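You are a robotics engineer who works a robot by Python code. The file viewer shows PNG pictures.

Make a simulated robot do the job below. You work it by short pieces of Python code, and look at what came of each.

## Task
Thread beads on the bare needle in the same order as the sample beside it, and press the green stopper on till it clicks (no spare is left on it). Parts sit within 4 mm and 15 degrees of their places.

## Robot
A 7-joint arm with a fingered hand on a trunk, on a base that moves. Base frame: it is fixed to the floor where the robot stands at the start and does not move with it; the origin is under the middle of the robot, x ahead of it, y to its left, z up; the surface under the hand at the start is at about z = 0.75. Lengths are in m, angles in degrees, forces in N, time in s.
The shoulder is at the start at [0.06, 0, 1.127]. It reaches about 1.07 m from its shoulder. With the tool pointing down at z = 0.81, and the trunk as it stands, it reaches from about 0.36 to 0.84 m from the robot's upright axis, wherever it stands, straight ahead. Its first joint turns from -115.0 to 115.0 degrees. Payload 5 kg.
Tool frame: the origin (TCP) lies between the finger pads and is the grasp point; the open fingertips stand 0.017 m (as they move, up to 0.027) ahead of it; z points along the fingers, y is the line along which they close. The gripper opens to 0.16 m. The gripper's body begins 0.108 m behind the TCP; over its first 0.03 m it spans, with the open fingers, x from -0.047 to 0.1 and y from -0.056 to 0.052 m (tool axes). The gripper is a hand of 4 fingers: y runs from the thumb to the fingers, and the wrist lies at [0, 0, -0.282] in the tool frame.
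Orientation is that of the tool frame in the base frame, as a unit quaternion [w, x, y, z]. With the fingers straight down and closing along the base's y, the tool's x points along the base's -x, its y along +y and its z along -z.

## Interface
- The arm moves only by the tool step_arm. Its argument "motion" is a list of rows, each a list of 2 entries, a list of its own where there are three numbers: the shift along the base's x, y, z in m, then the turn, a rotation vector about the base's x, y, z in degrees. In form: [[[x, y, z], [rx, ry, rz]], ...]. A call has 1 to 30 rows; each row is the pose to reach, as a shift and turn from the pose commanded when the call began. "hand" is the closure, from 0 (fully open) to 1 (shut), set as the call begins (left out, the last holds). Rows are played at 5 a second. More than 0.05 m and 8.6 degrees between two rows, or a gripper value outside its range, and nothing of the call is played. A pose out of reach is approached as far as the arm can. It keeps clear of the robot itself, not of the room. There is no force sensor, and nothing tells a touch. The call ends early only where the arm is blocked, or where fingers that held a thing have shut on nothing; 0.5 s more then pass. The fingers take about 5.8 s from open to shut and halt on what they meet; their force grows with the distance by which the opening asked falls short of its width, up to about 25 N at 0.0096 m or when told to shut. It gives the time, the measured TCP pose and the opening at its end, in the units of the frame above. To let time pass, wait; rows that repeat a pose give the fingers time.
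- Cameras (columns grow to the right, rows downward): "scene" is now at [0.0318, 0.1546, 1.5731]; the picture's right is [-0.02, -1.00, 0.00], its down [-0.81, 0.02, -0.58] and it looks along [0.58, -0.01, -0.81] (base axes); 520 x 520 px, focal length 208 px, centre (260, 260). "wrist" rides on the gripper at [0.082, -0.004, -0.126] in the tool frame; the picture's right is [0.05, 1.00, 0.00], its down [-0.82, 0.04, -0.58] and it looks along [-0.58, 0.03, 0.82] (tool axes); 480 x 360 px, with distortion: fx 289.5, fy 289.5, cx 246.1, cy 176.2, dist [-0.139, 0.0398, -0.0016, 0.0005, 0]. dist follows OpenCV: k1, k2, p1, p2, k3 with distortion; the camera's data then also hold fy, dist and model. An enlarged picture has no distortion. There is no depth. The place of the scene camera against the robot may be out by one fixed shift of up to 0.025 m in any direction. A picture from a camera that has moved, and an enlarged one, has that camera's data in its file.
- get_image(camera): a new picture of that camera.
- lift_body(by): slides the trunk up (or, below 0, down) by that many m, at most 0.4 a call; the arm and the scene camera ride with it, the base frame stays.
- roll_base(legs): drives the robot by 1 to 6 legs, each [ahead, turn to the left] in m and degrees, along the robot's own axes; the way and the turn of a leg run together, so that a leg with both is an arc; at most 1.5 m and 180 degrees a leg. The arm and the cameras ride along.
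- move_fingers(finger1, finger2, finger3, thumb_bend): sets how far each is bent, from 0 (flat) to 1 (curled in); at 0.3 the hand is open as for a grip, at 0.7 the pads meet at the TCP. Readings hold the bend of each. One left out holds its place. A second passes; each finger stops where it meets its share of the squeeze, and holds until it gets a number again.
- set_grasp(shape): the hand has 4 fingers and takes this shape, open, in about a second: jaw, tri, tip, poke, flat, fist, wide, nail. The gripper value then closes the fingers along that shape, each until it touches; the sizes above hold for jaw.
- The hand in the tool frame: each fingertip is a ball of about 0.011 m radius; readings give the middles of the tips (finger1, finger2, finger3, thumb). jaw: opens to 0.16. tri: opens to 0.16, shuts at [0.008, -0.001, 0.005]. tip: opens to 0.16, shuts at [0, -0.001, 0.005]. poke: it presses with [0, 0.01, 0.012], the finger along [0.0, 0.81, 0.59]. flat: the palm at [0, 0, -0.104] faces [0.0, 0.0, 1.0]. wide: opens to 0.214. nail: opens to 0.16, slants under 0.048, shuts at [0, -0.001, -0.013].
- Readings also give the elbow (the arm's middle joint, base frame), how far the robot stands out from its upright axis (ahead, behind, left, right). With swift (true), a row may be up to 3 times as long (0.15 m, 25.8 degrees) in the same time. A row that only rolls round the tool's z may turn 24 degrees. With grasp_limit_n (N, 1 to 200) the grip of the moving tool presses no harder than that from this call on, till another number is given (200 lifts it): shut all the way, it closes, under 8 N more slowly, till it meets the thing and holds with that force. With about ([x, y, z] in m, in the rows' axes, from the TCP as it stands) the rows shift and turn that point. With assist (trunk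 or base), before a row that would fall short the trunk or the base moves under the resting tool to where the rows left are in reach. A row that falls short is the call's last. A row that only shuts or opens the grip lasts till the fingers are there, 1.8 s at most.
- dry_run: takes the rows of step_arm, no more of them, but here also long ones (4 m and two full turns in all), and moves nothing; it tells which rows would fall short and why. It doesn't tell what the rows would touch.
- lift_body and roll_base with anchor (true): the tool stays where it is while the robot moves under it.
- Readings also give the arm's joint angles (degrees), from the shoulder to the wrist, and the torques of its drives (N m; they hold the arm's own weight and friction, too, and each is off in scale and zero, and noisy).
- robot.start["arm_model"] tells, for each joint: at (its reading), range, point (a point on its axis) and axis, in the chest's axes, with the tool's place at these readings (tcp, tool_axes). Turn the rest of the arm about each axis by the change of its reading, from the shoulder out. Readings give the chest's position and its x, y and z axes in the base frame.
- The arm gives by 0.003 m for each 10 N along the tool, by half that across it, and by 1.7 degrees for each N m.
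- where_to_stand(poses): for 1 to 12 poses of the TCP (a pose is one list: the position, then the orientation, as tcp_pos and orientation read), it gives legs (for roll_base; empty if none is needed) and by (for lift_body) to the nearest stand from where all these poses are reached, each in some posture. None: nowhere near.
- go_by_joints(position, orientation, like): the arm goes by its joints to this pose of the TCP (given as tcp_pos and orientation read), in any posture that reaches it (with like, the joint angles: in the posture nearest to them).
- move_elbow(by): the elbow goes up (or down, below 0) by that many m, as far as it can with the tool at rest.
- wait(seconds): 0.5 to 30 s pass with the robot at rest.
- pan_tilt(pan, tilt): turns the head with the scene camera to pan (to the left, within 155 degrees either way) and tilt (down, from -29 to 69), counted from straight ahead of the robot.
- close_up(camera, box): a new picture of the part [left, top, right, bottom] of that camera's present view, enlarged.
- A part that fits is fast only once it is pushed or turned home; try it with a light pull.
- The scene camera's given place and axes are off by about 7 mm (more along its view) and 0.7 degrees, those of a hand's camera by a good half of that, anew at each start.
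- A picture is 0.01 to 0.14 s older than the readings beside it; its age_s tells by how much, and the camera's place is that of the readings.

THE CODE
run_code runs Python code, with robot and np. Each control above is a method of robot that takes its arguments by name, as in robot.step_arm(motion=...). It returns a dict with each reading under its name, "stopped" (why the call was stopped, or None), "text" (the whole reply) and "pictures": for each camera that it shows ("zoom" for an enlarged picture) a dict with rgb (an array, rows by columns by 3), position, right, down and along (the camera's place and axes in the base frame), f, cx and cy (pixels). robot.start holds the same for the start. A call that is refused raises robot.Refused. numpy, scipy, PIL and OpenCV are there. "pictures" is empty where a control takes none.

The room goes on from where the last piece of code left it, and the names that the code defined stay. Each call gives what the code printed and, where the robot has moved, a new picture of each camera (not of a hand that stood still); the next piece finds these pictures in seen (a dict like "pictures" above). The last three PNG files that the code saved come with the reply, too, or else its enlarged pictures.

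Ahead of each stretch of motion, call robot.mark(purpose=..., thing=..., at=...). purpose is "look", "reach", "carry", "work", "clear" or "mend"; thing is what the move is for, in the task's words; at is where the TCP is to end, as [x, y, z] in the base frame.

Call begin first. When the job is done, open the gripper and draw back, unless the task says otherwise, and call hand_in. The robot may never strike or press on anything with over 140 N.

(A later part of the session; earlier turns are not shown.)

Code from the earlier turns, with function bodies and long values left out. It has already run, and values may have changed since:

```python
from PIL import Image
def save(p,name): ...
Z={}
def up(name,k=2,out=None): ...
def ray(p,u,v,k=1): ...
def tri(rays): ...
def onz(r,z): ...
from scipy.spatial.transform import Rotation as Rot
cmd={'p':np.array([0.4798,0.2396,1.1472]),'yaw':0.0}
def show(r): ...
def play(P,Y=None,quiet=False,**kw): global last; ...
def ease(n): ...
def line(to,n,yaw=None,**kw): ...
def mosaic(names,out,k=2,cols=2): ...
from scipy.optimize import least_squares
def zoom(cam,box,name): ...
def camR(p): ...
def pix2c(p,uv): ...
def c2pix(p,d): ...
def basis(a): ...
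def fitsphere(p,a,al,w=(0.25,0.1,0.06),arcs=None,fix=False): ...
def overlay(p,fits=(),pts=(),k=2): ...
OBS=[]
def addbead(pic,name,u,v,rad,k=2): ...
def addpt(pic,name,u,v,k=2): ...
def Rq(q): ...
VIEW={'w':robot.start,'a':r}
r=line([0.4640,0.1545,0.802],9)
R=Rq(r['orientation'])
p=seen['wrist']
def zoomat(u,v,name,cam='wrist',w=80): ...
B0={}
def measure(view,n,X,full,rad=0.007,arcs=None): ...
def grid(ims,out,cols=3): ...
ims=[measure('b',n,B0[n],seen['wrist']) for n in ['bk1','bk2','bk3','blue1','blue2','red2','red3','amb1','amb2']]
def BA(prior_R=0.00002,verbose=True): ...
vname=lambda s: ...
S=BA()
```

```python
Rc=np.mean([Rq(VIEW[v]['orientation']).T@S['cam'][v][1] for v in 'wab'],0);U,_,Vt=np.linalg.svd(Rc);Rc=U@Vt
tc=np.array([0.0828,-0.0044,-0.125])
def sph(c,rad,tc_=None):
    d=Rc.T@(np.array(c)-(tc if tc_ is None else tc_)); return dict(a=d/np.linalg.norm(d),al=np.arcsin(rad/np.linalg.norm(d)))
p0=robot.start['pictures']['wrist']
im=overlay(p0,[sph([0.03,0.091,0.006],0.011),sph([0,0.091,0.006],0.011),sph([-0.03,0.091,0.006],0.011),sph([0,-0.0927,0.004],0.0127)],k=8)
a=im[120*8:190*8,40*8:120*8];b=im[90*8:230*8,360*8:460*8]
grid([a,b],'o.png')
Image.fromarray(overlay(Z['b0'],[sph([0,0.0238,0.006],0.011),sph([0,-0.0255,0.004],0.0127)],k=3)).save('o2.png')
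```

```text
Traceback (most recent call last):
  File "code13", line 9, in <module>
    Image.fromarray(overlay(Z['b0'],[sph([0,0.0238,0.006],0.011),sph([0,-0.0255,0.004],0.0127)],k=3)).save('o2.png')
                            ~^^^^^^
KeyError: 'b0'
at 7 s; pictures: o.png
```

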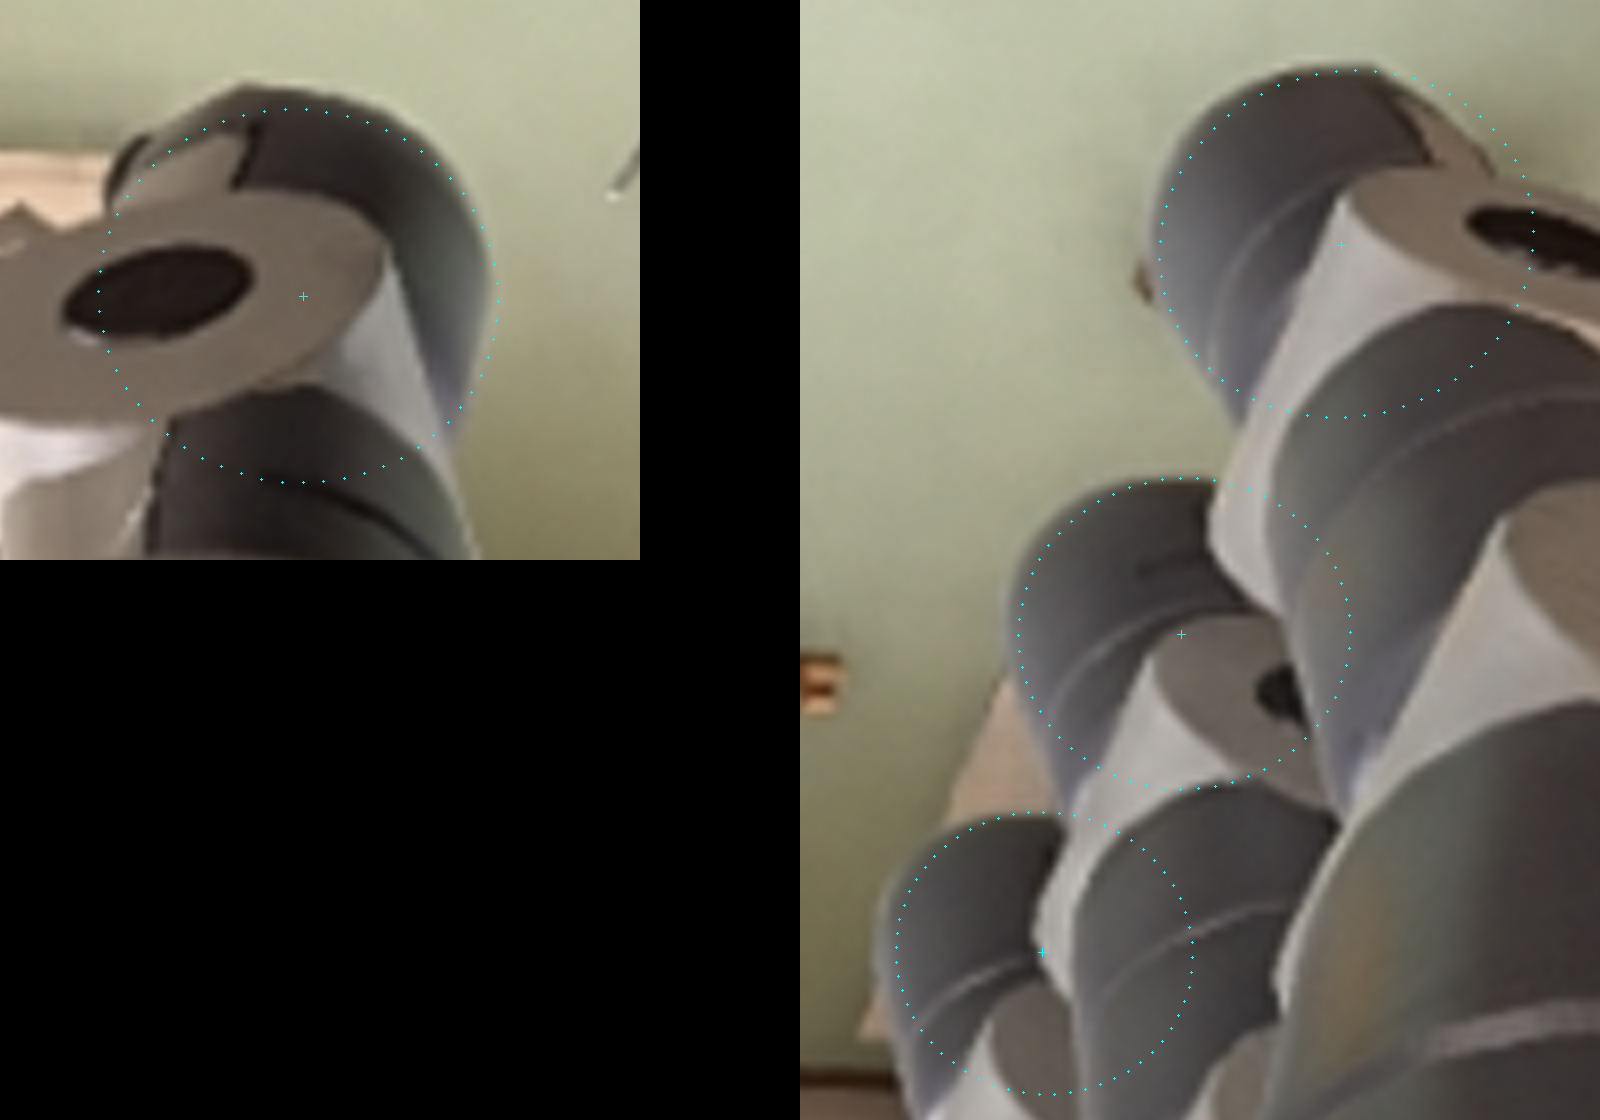

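```python
tc=np.array([0.0828,-0.0044,-0.125])+Rc@np.array([0.0005,0.0005,0])
zoom('wrist',[165,105,325,225],'b0')
Image.fromarray(overlay(Z['b0'],[sph([0,0.0238,0.006],0.011),sph([0,-0.0255,0.004],0.0127)],k=3)).save('o2.png')
c,R,_=S['cam']['b']; print(tc,'bead in tool',tc+Rc@R.T@(S['bk3']-c))
# sample pitch
c0,R0,_=S['cam']['w']
def wray(pic,u,v,k=2): return c0,R0@pix2c(Z[pic],[(u+.5)/k-.5,(v+.5)/k-.5])[0]
b=onz(wray('w5',471,95),S['base'][2]+0.0064);print('sample',b)
for u,v in [(471,95),(471,131),(470,168),(470,209),(469,252),(469,295),(469,340),(468,386),(468,435),(467,485),(467,539),(465,630)]:
    o,d=wray('w5',u,v); print(round((o+d*(b[0]-o[0])/d[0])[2],4),end=' ')
```

```text
[ 0.0824 -0.0039 -0.1253] bead in tool [-0.0014  0.0005  0.0389]
sample [0.7523 0.2488 0.774 ]
0.774 0.7862 0.7983 0.8113 0.8245 0.8371 0.8499 0.8624 0.8753 0.888 0.9011 0.922
at 7 s; pictures: o2.png
```

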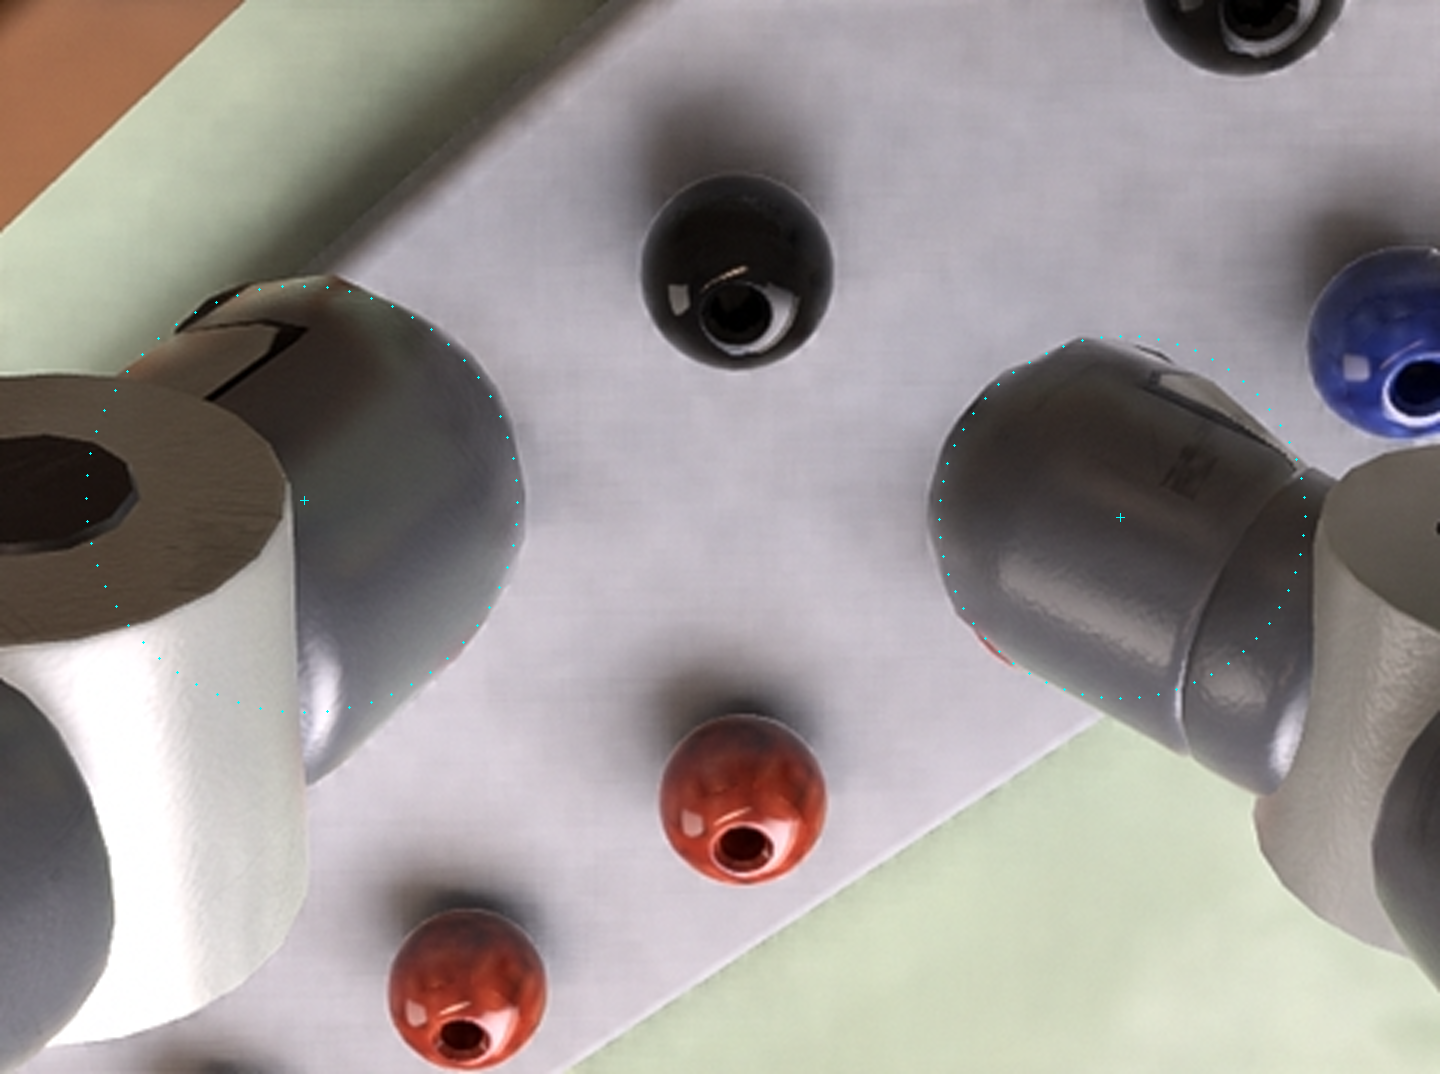

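```python
def Rtool(yaw=None): return Rot.from_euler('z',cmd['yaw'] if yaw is None else yaw,degrees=True).as_matrix()@np.diag([-1.,1,-1])
FULL={k:v for k,v in robot.start['pictures']['wrist'].items() if k!='rgb'}
def bead_in_tool(guess,name,white=False,arcs=None,w=(0.4,0.15,0.06)):
    s=sph(guess,0.007);u,v=c2pix(FULL,s['a']);p=zoomat(u,v,name)
    f=fitsphere(p,s['a'],s['al'],w=w,arcs=arcs)
    al=f['al']-(S['biasw'] if white else S['bias'])/p['f']
    X=tc+Rc@f['a']*S['R']/np.sin(al)
    print(name,'inl',round(f['inl'],2),'bead in tool',X,'cam',p['position'])
    return X,f,p
to=cmd['p']+Rtool()@np.array([-0.0014,0.0007,0.0275])
robot.mark(purpose='reach',thing='black bead',at=list(to))
r=line(to,5,hand=0.87)
X,f,p=bead_in_tool([0,0,0.0114],'c_bk3')
Image.fromarray(overlay(p,[f],pts=[c2pix(p,sph([0,0,0.0112],0.007)['a'])])).save('o.png')
zoom('scene',[215,235,302,322],'s4'); up('s4',2)
```

```text
t 8.3 tcp [0.4642, 0.1546, 0.7771] q [-0.001, 0.381, 0.924, -0.002] open 0.0207 stopped None
 cmd [0.4655 0.154  0.7745] -45.0 tips [-0.0006, 0.0212, 0.0065] [0.0004, -0.0231, 0.0049] J [-18.4, 36.7, 2.8, 123.3, -10.8, 23.6, -25.9] chest [0.0004, -0.0009, 1.1269]
c_bk3 inl 0.84 bead in tool [ 0.     -0.0003  0.0125] cam [0.4043 0.2081 0.9016]
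at 8 s; pictures: scene, wrist, o.png, s4.png
```

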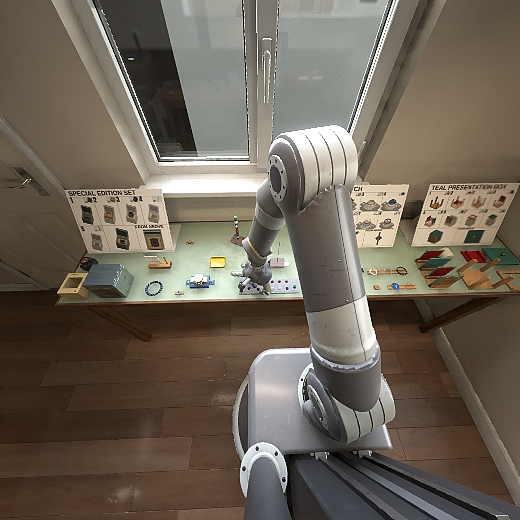

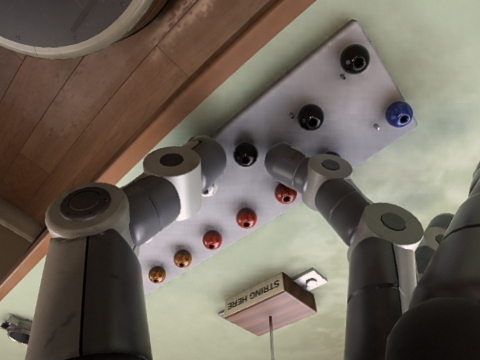

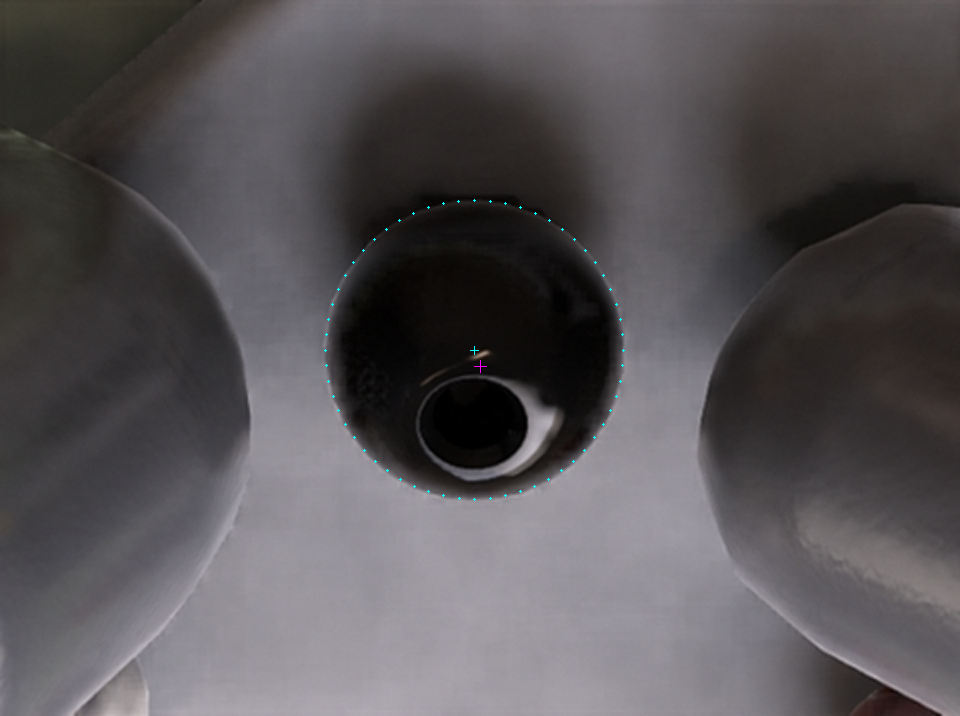

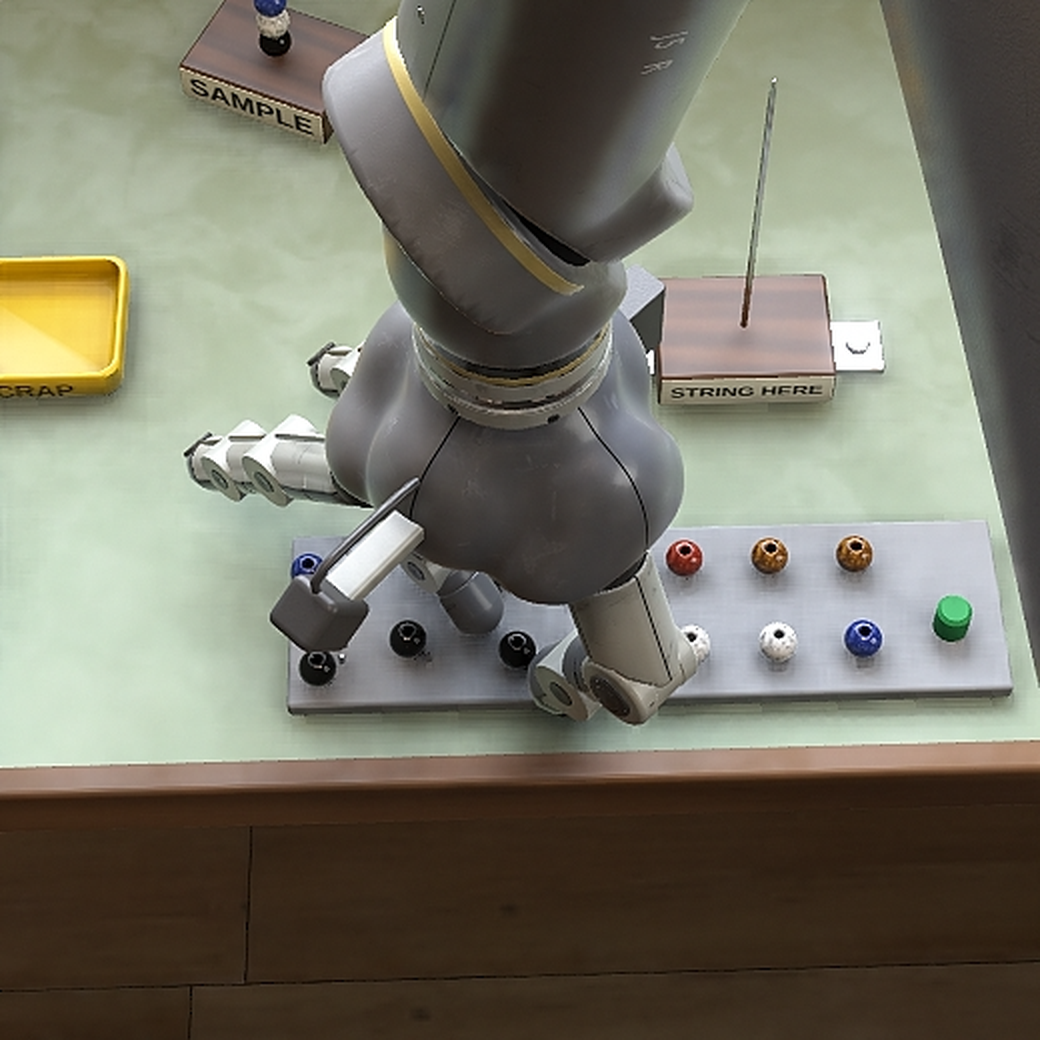

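```python
VIEW['c']=r
ims=[measure('c',n,S[n],seen['wrist']) for n in ['bk1','bk2','bk3','blue1','red2','red3','amb1','amb2']]
S=BA()
c,R,_=S['cam']['c']; print(tc,'bead in tool',tc+Rc@R.T@(S['bk3']-c))
for v in 'wabc':
    c,R,_=S['cam'][v]; Rt=R@Rc.T; print(v,'tcp by vision',c-Rt@tc,VIEW[v]['tcp_pos'],Rot.from_matrix(Rt@Rtool(0 if v=='w' else -45).T).as_rotvec(degrees=True),VIEW[v]['joint torques'])
```

```text
c_bk1 0.88 [0.4606 0.2253 0.7628]
c_bk2 0.87 [0.4713 0.1922 0.7625]
c_bk3 0.86 [0.4656 0.1519 0.7622]
c_blue1 0.92 [0.5007 0.2293 0.7626]
c_red2 0.78 [0.5028 0.1192 0.7612]
c_red3 0.81 [0.5026 0.0869 0.7613]
c_amb1 0.81 [0.5024 0.0545 0.7613]
c_amb2 0.82 [0.5023 0.0219 0.7611]
rms 0.5998930352799355 sd [0.0012 0.0016 0.0018 0.0013 0.0036 0.005  0.0022 0.     0.0001 0.0001 0.0018 0.0018 0.0022 0.0021]
he [ 0.0001 -0.0005 -0.0003 -0.0022 -0.0007 -0.0009]
zb 0.763279207525938
R 0.0070061496222024846
bias -0.8096694893804018
biasw 0.10226392875260434
base [0.6013 0.059  0.7688]
tip [0.6013 0.059  0.9185]
amb1 [0.4992 0.0572 0.7633]
amb2 [0.4991 0.0252 0.7633]
bk1 [0.4585 0.2262 0.7633]
bk2 [0.469  0.1931 0.7633]
bk3 [0.4632 0.1532 0.7633]
blue1 [0.4982 0.23   0.7633]
blue2 [0.4998 0.1854 0.7633]
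blue3 [0.4634 0.0259 0.7633]
red1 [0.4997 0.1533 0.7633]
red2 [0.4996 0.1213 0.7633]
red3 [0.4993 0.0893 0.7633]
wh1 [0.4634 0.1215 0.7633]
wh2 [0.4633 0.0895 0.7633]
wh3 [0.4631 0.0575 0.7633]
a [0.405  0.2329 1.0962] [ 0.0003 -0.0009  0.0005 -0.0005 -0.0004  0.0004] cam in tool [ 0.082  -0.0048 -0.1239]
b [0.4012 0.2091 0.927 ] [ 0.0007  0.0002 -0.      0.0001 -0.0008  0.0005] cam in tool [ 0.0827 -0.0048 -0.1252]
c [0.4024 0.2093 0.9016] [-0.0016  0.0007 -0.      0.0001  0.0011 -0.0005] cam in tool [ 0.0824 -0.0053 -0.1244]
w [0.3961 0.2344 1.2728] [-0.0001 -0.0001 -0.0004 -0.0001  0.0003 -0.0003] cam in tool [ 0.0834 -0.0052 -0.1258]
[ 0.0824 -0.0039 -0.1253] bead in tool [-0.0003 -0.0003  0.013 ]
w tcp by vision [0.4788 0.2386 1.1477] [0.4798, 0.2396, 1.1472] [ 0.053  -0.1304  0.1178] [1.6, -17.42, 0.65, -11.82, 0.3, 0.11, 0.32]
a tcp by vision [0.4659 0.1773 0.9708] [0.4662, 0.1784, 0.9722] [-0.1105  0.129   0.1671] [1.84, -16.71, 0.31, -10.17, 0.2, 0.01, 0.34]
b tcp by vision [0.4622 0.1536 0.8016] [0.463, 0.1541, 0.8017] [-0.0906  0.1458  0.2228] [1.73, -21.16, 0.11, -5.97, 0.18, 0.0, 0.35]
c tcp by vision [0.4633 0.1536 0.7763] [0.4642, 0.1546, 0.7771] [-0.1713  0.1596  0.213 ] [1.01, -19.28, 0.22, -5.44, 0.08, -0.14, 0.38]
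at 8 s; pictures: 049_zoom.png, 050_zoom.png, 051_zoom.png
```

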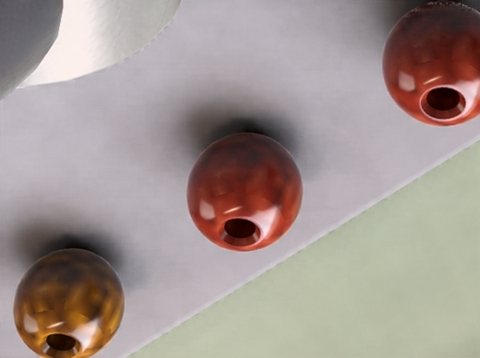

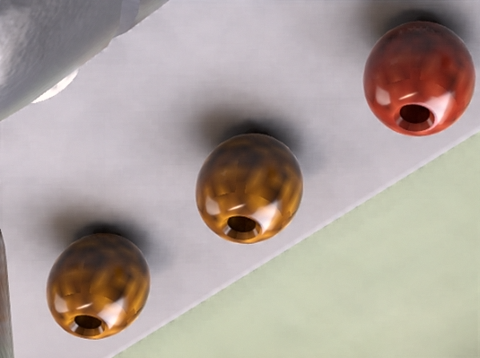

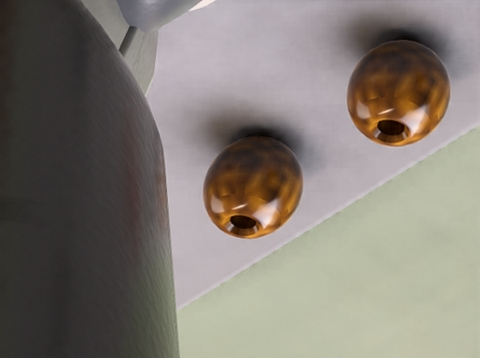

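```python
r=robot.wait(seconds=0.5); print(r['text'])
zoom('wrist',[165,105,325,225],'c0')
Image.fromarray(overlay(Z['c0'],[sph([0,0.0213,0.006],0.011),sph([0,-0.023,0.004],0.0127)],k=3)).save('o2.png')
X,f,p=bead_in_tool([0,0,0.0125],'tmp')
```

```text
t: 8.8
tcp_pos: [0.4642, 0.1546, 0.7771]
orientation: [-0.001, 0.381, 0.924, -0.002]
opening: 0.0207
shape: tip
bend: [0.01, 0.65, 0.02, 0.65]
fingertips: [[0.0297, 0.1246, -0.0155], [-0.0006, 0.0212, 0.0065], [-0.0292, 0.1233, -0.0129], [0.0004, -0.0231, 0.0049]]
joint angles: [-18.5, 36.7, 2.7, 123.3, -10.8, 23.7, -25.9]
joint torques: [1.78, -20.37, 0.59, -5.74, 0.12, -0.15, 0.34]
elbow: [0.3063, 0.0848, 1.4158]
trunk travel left (down, up): [-0.736, 0.254]
robot x, y, heading: [-0.0012, -0.0003, -0.2]
stands out: [0.591, 0.302, 0.345, 0.345]
chest position: [0.0004, -0.0008, 1.1268]
chest axes: [[1.0, 0.0, 0.0002], [0.0, 1.0, 0.0], [-0.0002, 0.0, 1.0]]
head pan, tilt: [-1.4, 54.5]
tmp inl 0.84 bead in tool [ 0.0001 -0.0003  0.0124] cam [0.4044 0.2083 0.9015]
at 9 s; pictures: scene, wrist, o2.png
```

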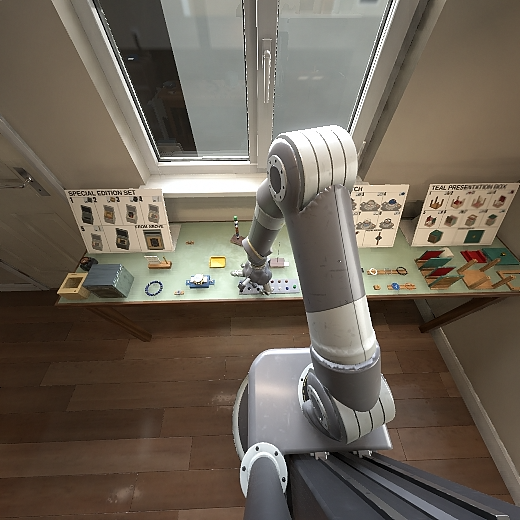

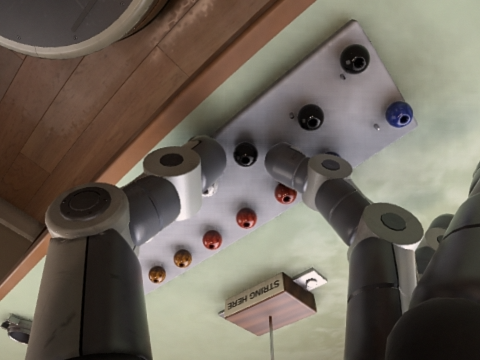

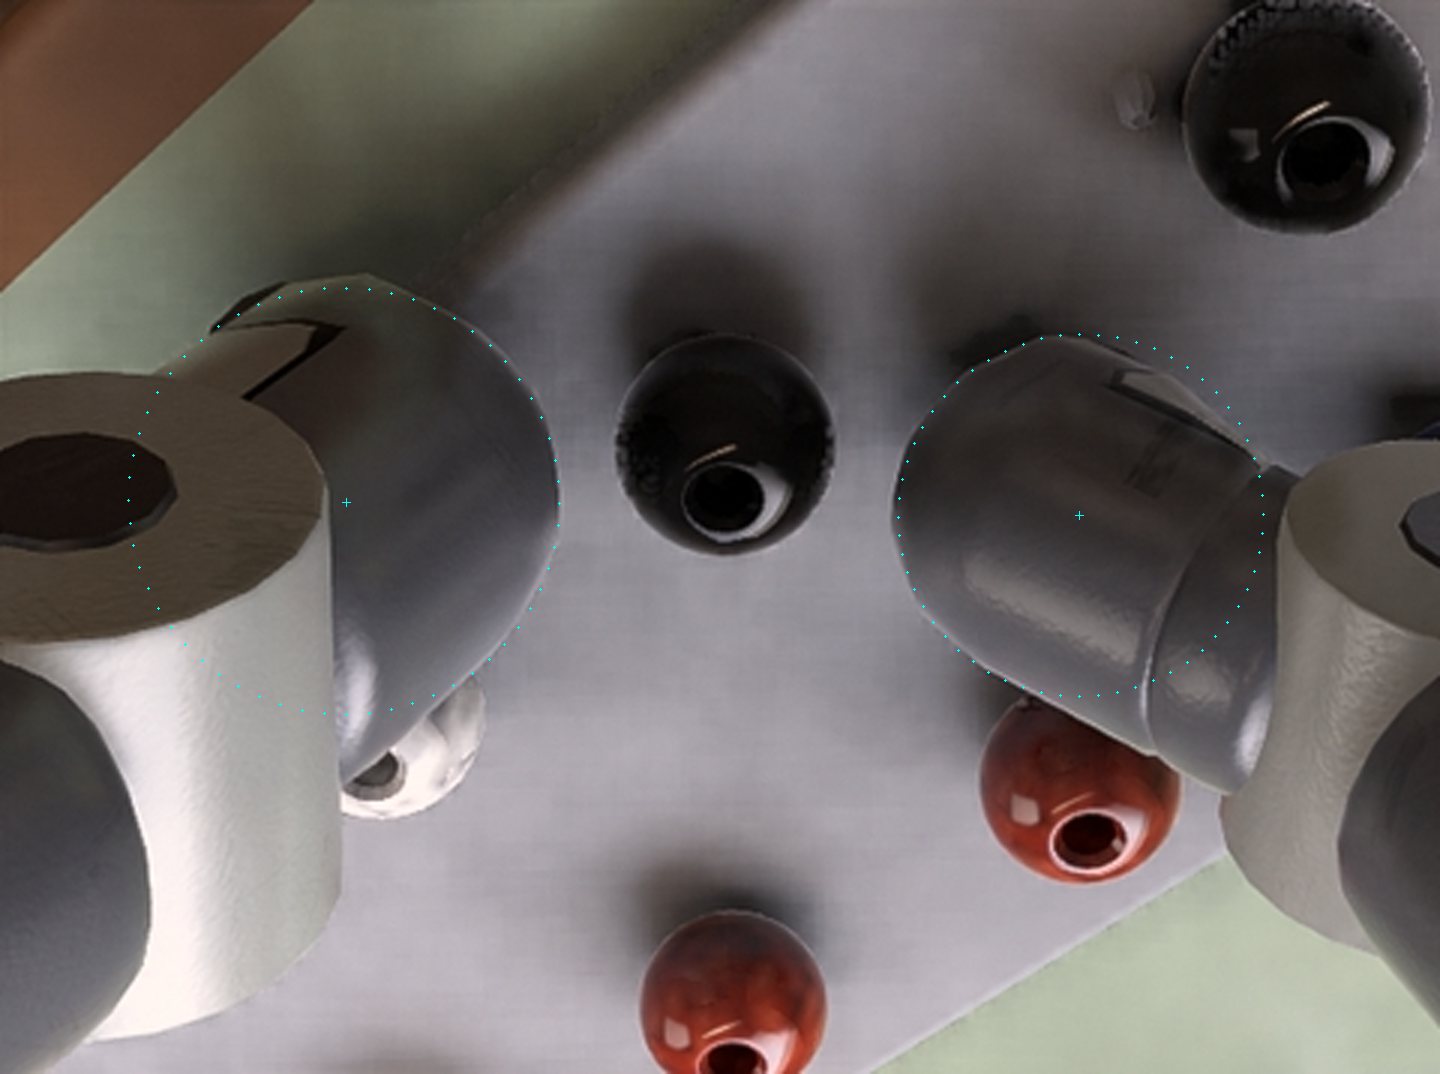

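```python
r=line(cmd['p']+[0,0,-0.0013],1); print(r['joint torques'])
X,f,p=bead_in_tool([0,0,0.0115],'tmp')
Image.fromarray(overlay(p,[f])).save('o.png')
```

```text
t 9.3 tcp [0.4648, 0.1547, 0.7769] q [-0.002, 0.383, 0.924, -0.003] open 0.0219 stopped None
 cmd [0.4655 0.154  0.7732] -45.0 tips [-0.0006, 0.0212, 0.0065] [0.0004, -0.0231, 0.0049] J [-18.5, 36.8, 2.7, 123.0, -10.8, 23.9, -25.9] chest [0.0001, -0.0008, 1.1269]
[1.71, -19.11, -0.34, -5.74, -0.04, -0.48, 0.4]
tmp inl 0.86 bead in tool [ 0.0002 -0.0009  0.0122] cam [0.4047 0.2082 0.9025]
at 9 s; pictures: scene, wrist, o.png
```

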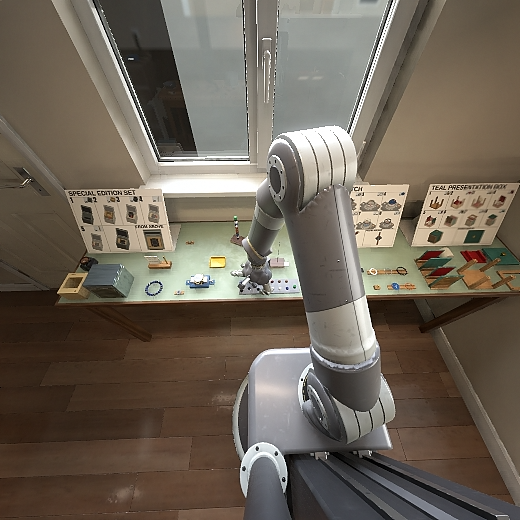

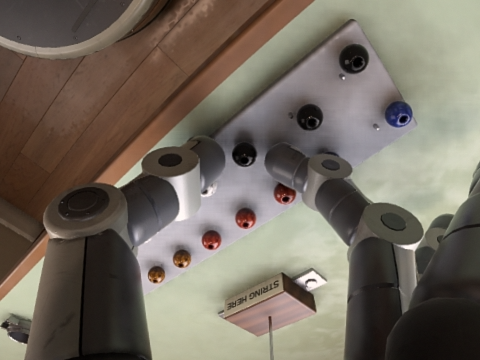

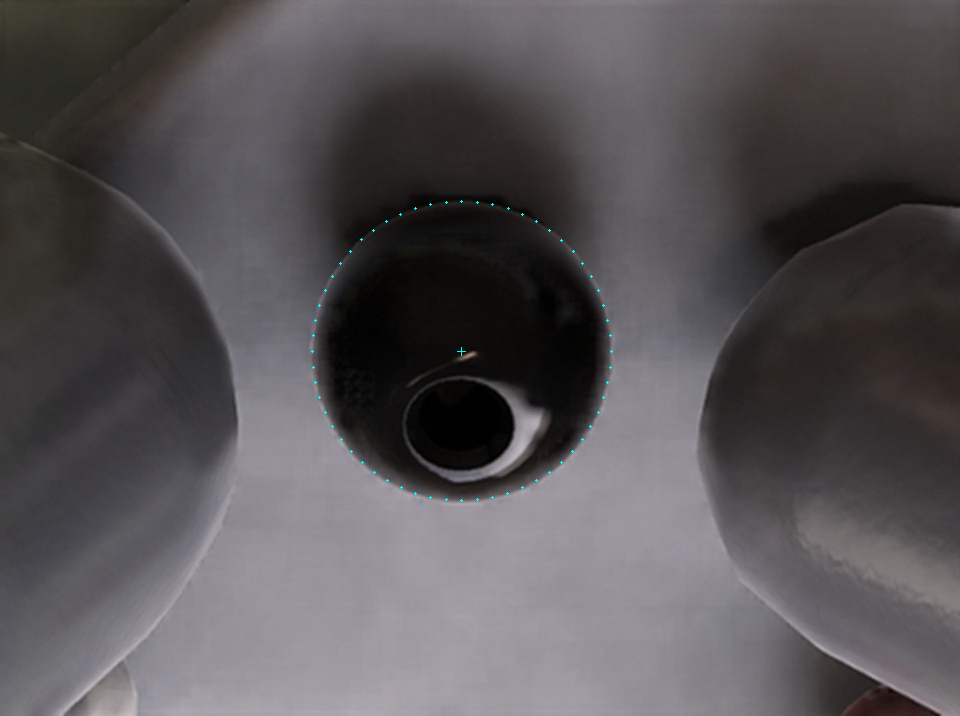

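```python
robot.mark(purpose='reach',thing='black bead',at=[0.4655,0.154,0.7768])
r=line([0.4655,0.154,0.7768],1); print(r['joint torques'])
X,f,p=bead_in_tool([0,0,0.0125],'tmp'); i1=overlay(p,[f])
r=play([cmd['p']],hand=1.0,grasp_limit_n=5); print(r['text'])
X,f,p=bead_in_tool([0,0,0.0125],'tmp'); i2=overlay(p,[f])
grid([i1,i2],'o.png')
```

```text
t 9.6 tcp [0.4663, 0.1534, 0.777] q [-0.002, 0.382, 0.924, -0.002] open 0.0221 stopped None
 cmd [0.4655 0.154  0.7768] -45.0 tips [-0.0006, 0.0212, 0.0065] [0.0004, -0.0231, 0.0049] J [-18.4, 36.7, 2.8, 123.2, -10.8, 23.8, -26.0] chest [0.0007, -0.0007, 1.1267]
[1.76, -21.74, 0.38, -5.3, 0.22, -0.14, 0.29]
tmp inl 0.83 bead in tool [ 0.0007 -0.0008  0.0122] cam [0.4041 0.2081 0.9025]
t 11.1 tcp [0.4664, 0.1534, 0.7773] q [-0.001, 0.382, 0.924, -0.002] open 0.0085 stopped None
 cmd [0.4655 0.154  0.7768] -45.0 tips [-0.0001, 0.0134, 0.0058] [-0.0005, -0.0164, 0.0029] J [-18.2, 36.6, 2.9, 123.3, -10.8, 23.5, -26.0] chest [0.0006, -0.0008, 1.1268]
t: 11.1
tcp_pos: [0.4664, 0.1534, 0.7773]
orientation: [-0.001, 0.382, 0.924, -0.002]
opening: 0.0085
shape: tip
bend: [0.11, 0.69, 0.11, 0.68]
fingertips: [[0.0292, 0.1144, -0.0062], [-0.0001, 0.0134, 0.0058], [-0.0298, 0.1135, -0.0051], [-0.0005, -0.0164, 0.0029]]
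joint angles: [-18.2, 36.6, 2.9, 123.3, -10.8, 23.5, -26.0]
joint torques: [1.66, -22.07, 0.63, -5.1, 0.11, 0.11, 0.37]
elbow: [0.3089, 0.082, 1.4135]
joints allow a turn about the tool's z of: [280.0, -190.0]
trunk travel left (down, up): [-0.736, 0.254]
robot x, y, heading: [-0.0012, -0.0003, -0.2]
stands out: [0.585, 0.302, 0.345, 0.345]
chest position: [0.0006, -0.0008, 1.1268]
chest axes: [[1.0, 0.0, 0.0], [0.0, 1.0, -0.0001], [0.0, 0.0001, 1.0]]
head pan, tilt: [-1.4, 54.5]
tmp inl 0.43 bead in tool [-0.0043 -0.0009  0.0228] cam [0.4031 0.2081 0.9012]
at 11 s; pictures: scene, wrist, o.png
```

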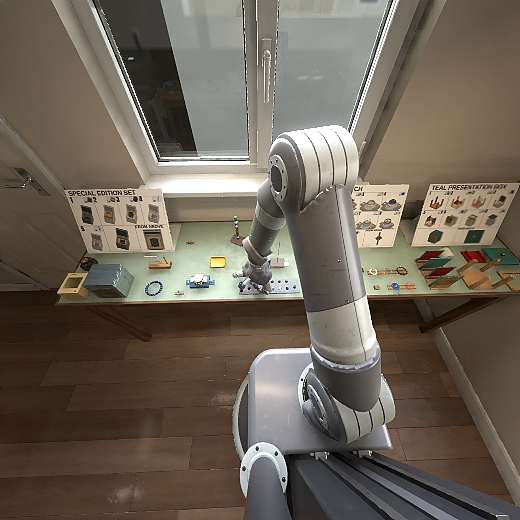

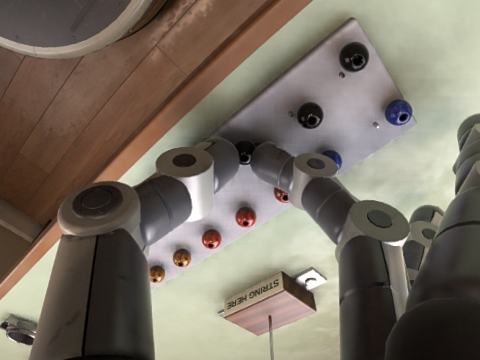

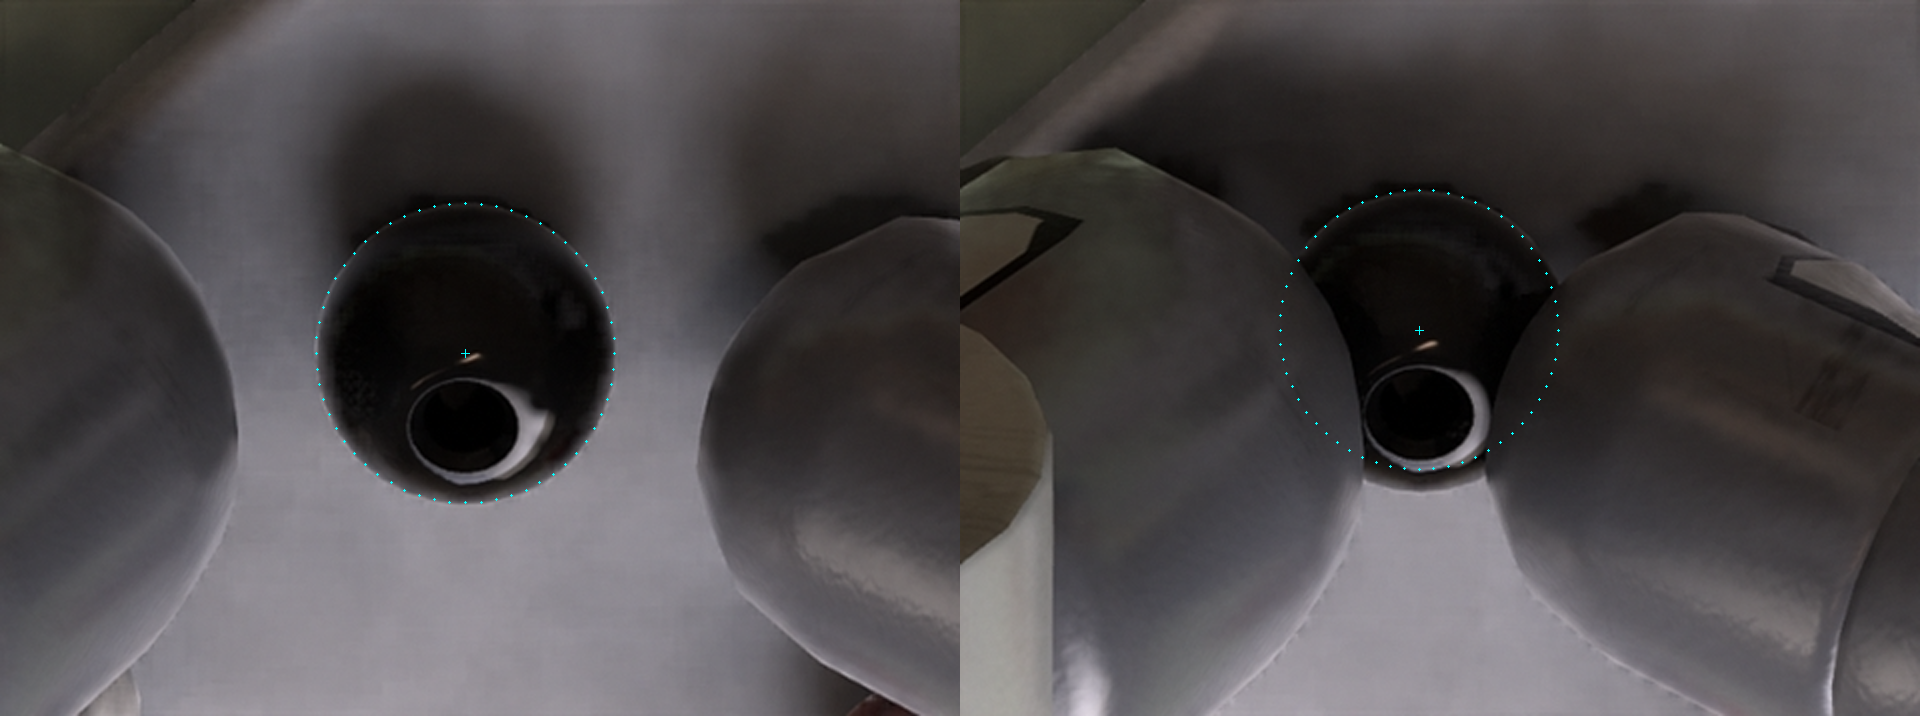

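```python
robot.mark(purpose='carry',thing='black bead',at=[0.603,0.06,0.945])
r=line(cmd['p']+[0,0,0.004],2); print(r['joint torques'])
X,f,p=bead_in_tool([0,0,0.0125],'tmp'); i1=overlay(p,[])
r=robot.wait(seconds=0.5); show(r)
X,f,p=bead_in_tool([0,0,0.0125],'tmp'); i2=overlay(p,[])
grid([i1,i2],'o.png')
```

```text
t 12.0 tcp [0.4656, 0.1548, 0.7801] q [-0.002, 0.382, 0.924, 0.0] open 0.0065 stopped None
 cmd [0.4655 0.154  0.7808] -45.0 tips [-0.0008, 0.0085, 0.0035] [0.0011, -0.0136, 0.0026] J [-18.2, 36.0, 3.0, 123.5, -10.8, 24.1, -26.2] chest [0.0006, -0.0007, 1.1268]
[1.87, -21.02, -0.04, -5.13, 0.16, 0.2, 0.31]
tmp inl 0.43 bead in tool [-0.0038 -0.001   0.0252] cam [0.4019 0.2083 0.907 ]
t 12.5 tcp [0.4657, 0.1547, 0.7801] q [-0.002, 0.382, 0.924, 0.0] open 0.0064 stopped None
 cmd [0.4655 0.154  0.7808] -45.0 tips [-0.0008, 0.0085, 0.0035] [0.0011, -0.0136, 0.0026] J [-18.2, 36.0, 3.0, 123.5, -10.8, 24.1, -26.2] chest [0.0007, -0.0007, 1.1268]
tmp inl 0.38 bead in tool [-0.0012 -0.0012  0.0203] cam [0.402  0.2082 0.907 ]
at 13 s; pictures: scene, wrist, o.png
```

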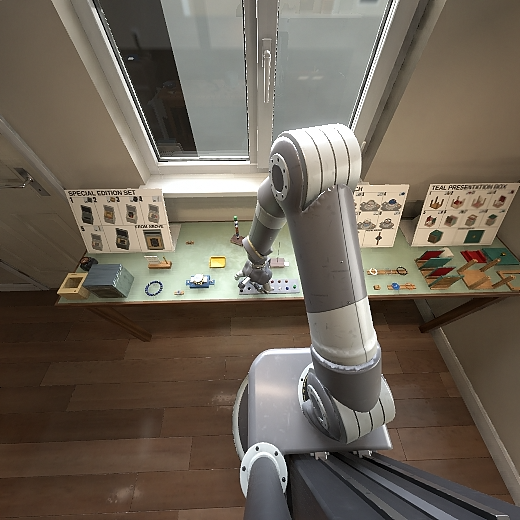

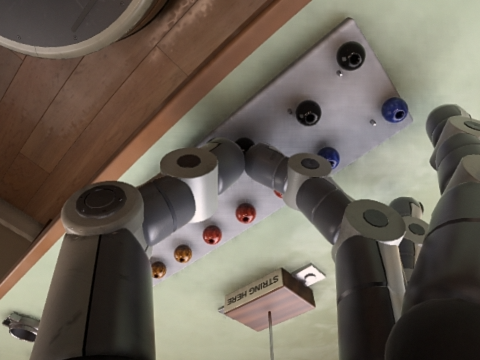

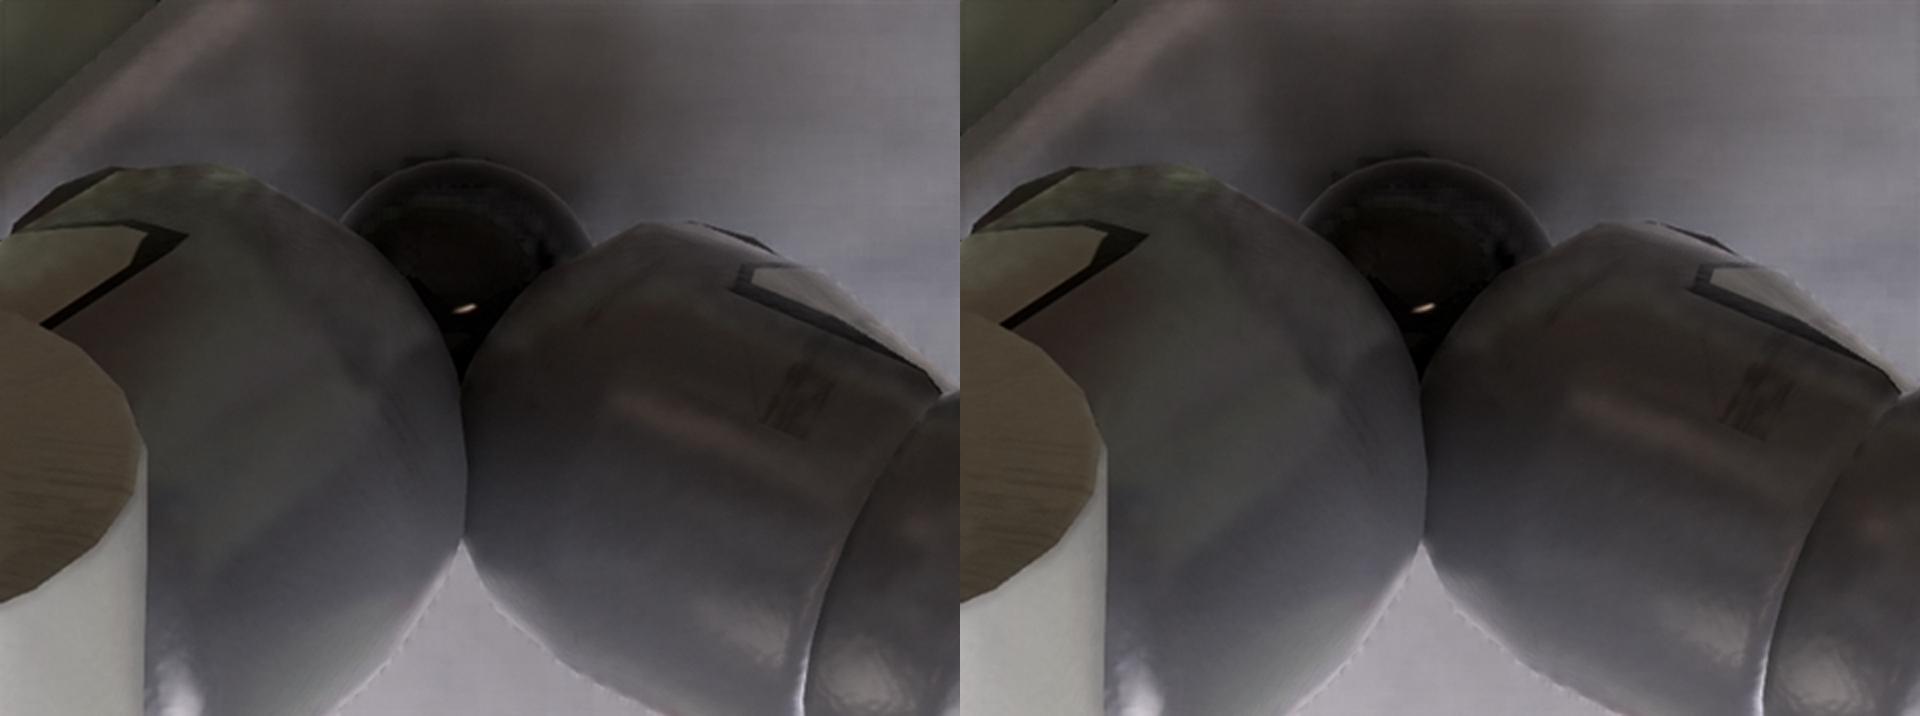

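```python
robot.mark(purpose='mend',thing='black bead',at=[0.4655,0.154,0.808])
r=line([0.4655,0.154,0.808],4,hand=0.85)
r=robot.set_grasp(shape='nail'); show(r)
r=play([cmd['p']]*3,hand=0.86,grasp_limit_n=200); print(r['text'])
zoom('wrist',[165,105,325,225],'n0'); up('n0',3)
zoom('scene',[215,235,302,322],'s4'); up('s4',3)
```

```text
t 13.8 tcp [0.4641, 0.1537, 0.8087] q [-0.002, 0.382, 0.924, 0.0] open 0.0243 stopped None
 cmd [0.4655 0.154  0.808 ] -45.0 tips [0.0007, 0.0225, 0.006] [0.0002, -0.0249, 0.0044] J [-17.7, 32.0, 3.5, 124.2, -11.5, 27.8, -27.5] chest [0.0007, -0.0007, 1.1268]
t 14.7 tcp [0.4642, 0.1538, 0.8085] q [-0.003, 0.382, 0.924, -0.001] open 0.1597 stopped None
 cmd [0.4655 0.154  0.808 ] -45.0 tips [0.0007, 0.0886, 0.0066] [0.0002, -0.0879, 0.0063] J [-17.7, 32.1, 3.5, 124.2, -11.5, 27.9, -27.5] chest [0.0007, -0.0008, 1.1268]
t 18.2 tcp [0.4642, 0.1537, 0.8085] q [-0.003, 0.382, 0.924, -0.001] open 0.0217 stopped None
 cmd [0.4655 0.154  0.808 ] -45.0 tips [0.0003, 0.0208, -0.012] [0.0, -0.0239, -0.0139] J [-17.7, 32.1, 3.5, 124.2, -11.5, 27.8, -27.5] chest [0.0007, -0.0008, 1.1268]
t: 18.2
tcp_pos: [0.4642, 0.1537, 0.8085]
orientation: [-0.003, 0.382, 0.924, -0.001]
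opening: 0.0217
shape: nail
bend: [0.01, 0.7, 0.05, 0.55]
fingertips: [[0.0294, 0.1249, -0.0147], [0.0003, 0.0208, -0.012], [-0.0297, 0.1191, -0.0099], [0.0, -0.0239, -0.0139]]
joint angles: [-17.7, 32.1, 3.5, 124.2, -11.5, 27.8, -27.5]
joint torques: [1.25, -21.21, 0.47, -6.35, 0.11, 0.04, 0.29]
elbow: [0.2865, 0.0766, 1.4352]
joints allow a turn about the tool's z of: [290.0, -180.0]
trunk travel left (down, up): [-0.736, 0.254]
robot x, y, heading: [-0.0012, -0.0003, -0.2]
stands out: [0.588, 0.302, 0.345, 0.345]
chest position: [0.0007, -0.0008, 1.1268]
chest axes: [[1.0, 0.0, -0.0001], [0.0, 1.0, -0.0001], [0.0001, 0.0001, 1.0]]
head pan, tilt: [-1.4, 54.5]
at 18 s; pictures: scene, wrist, n0.png, s4.png
```

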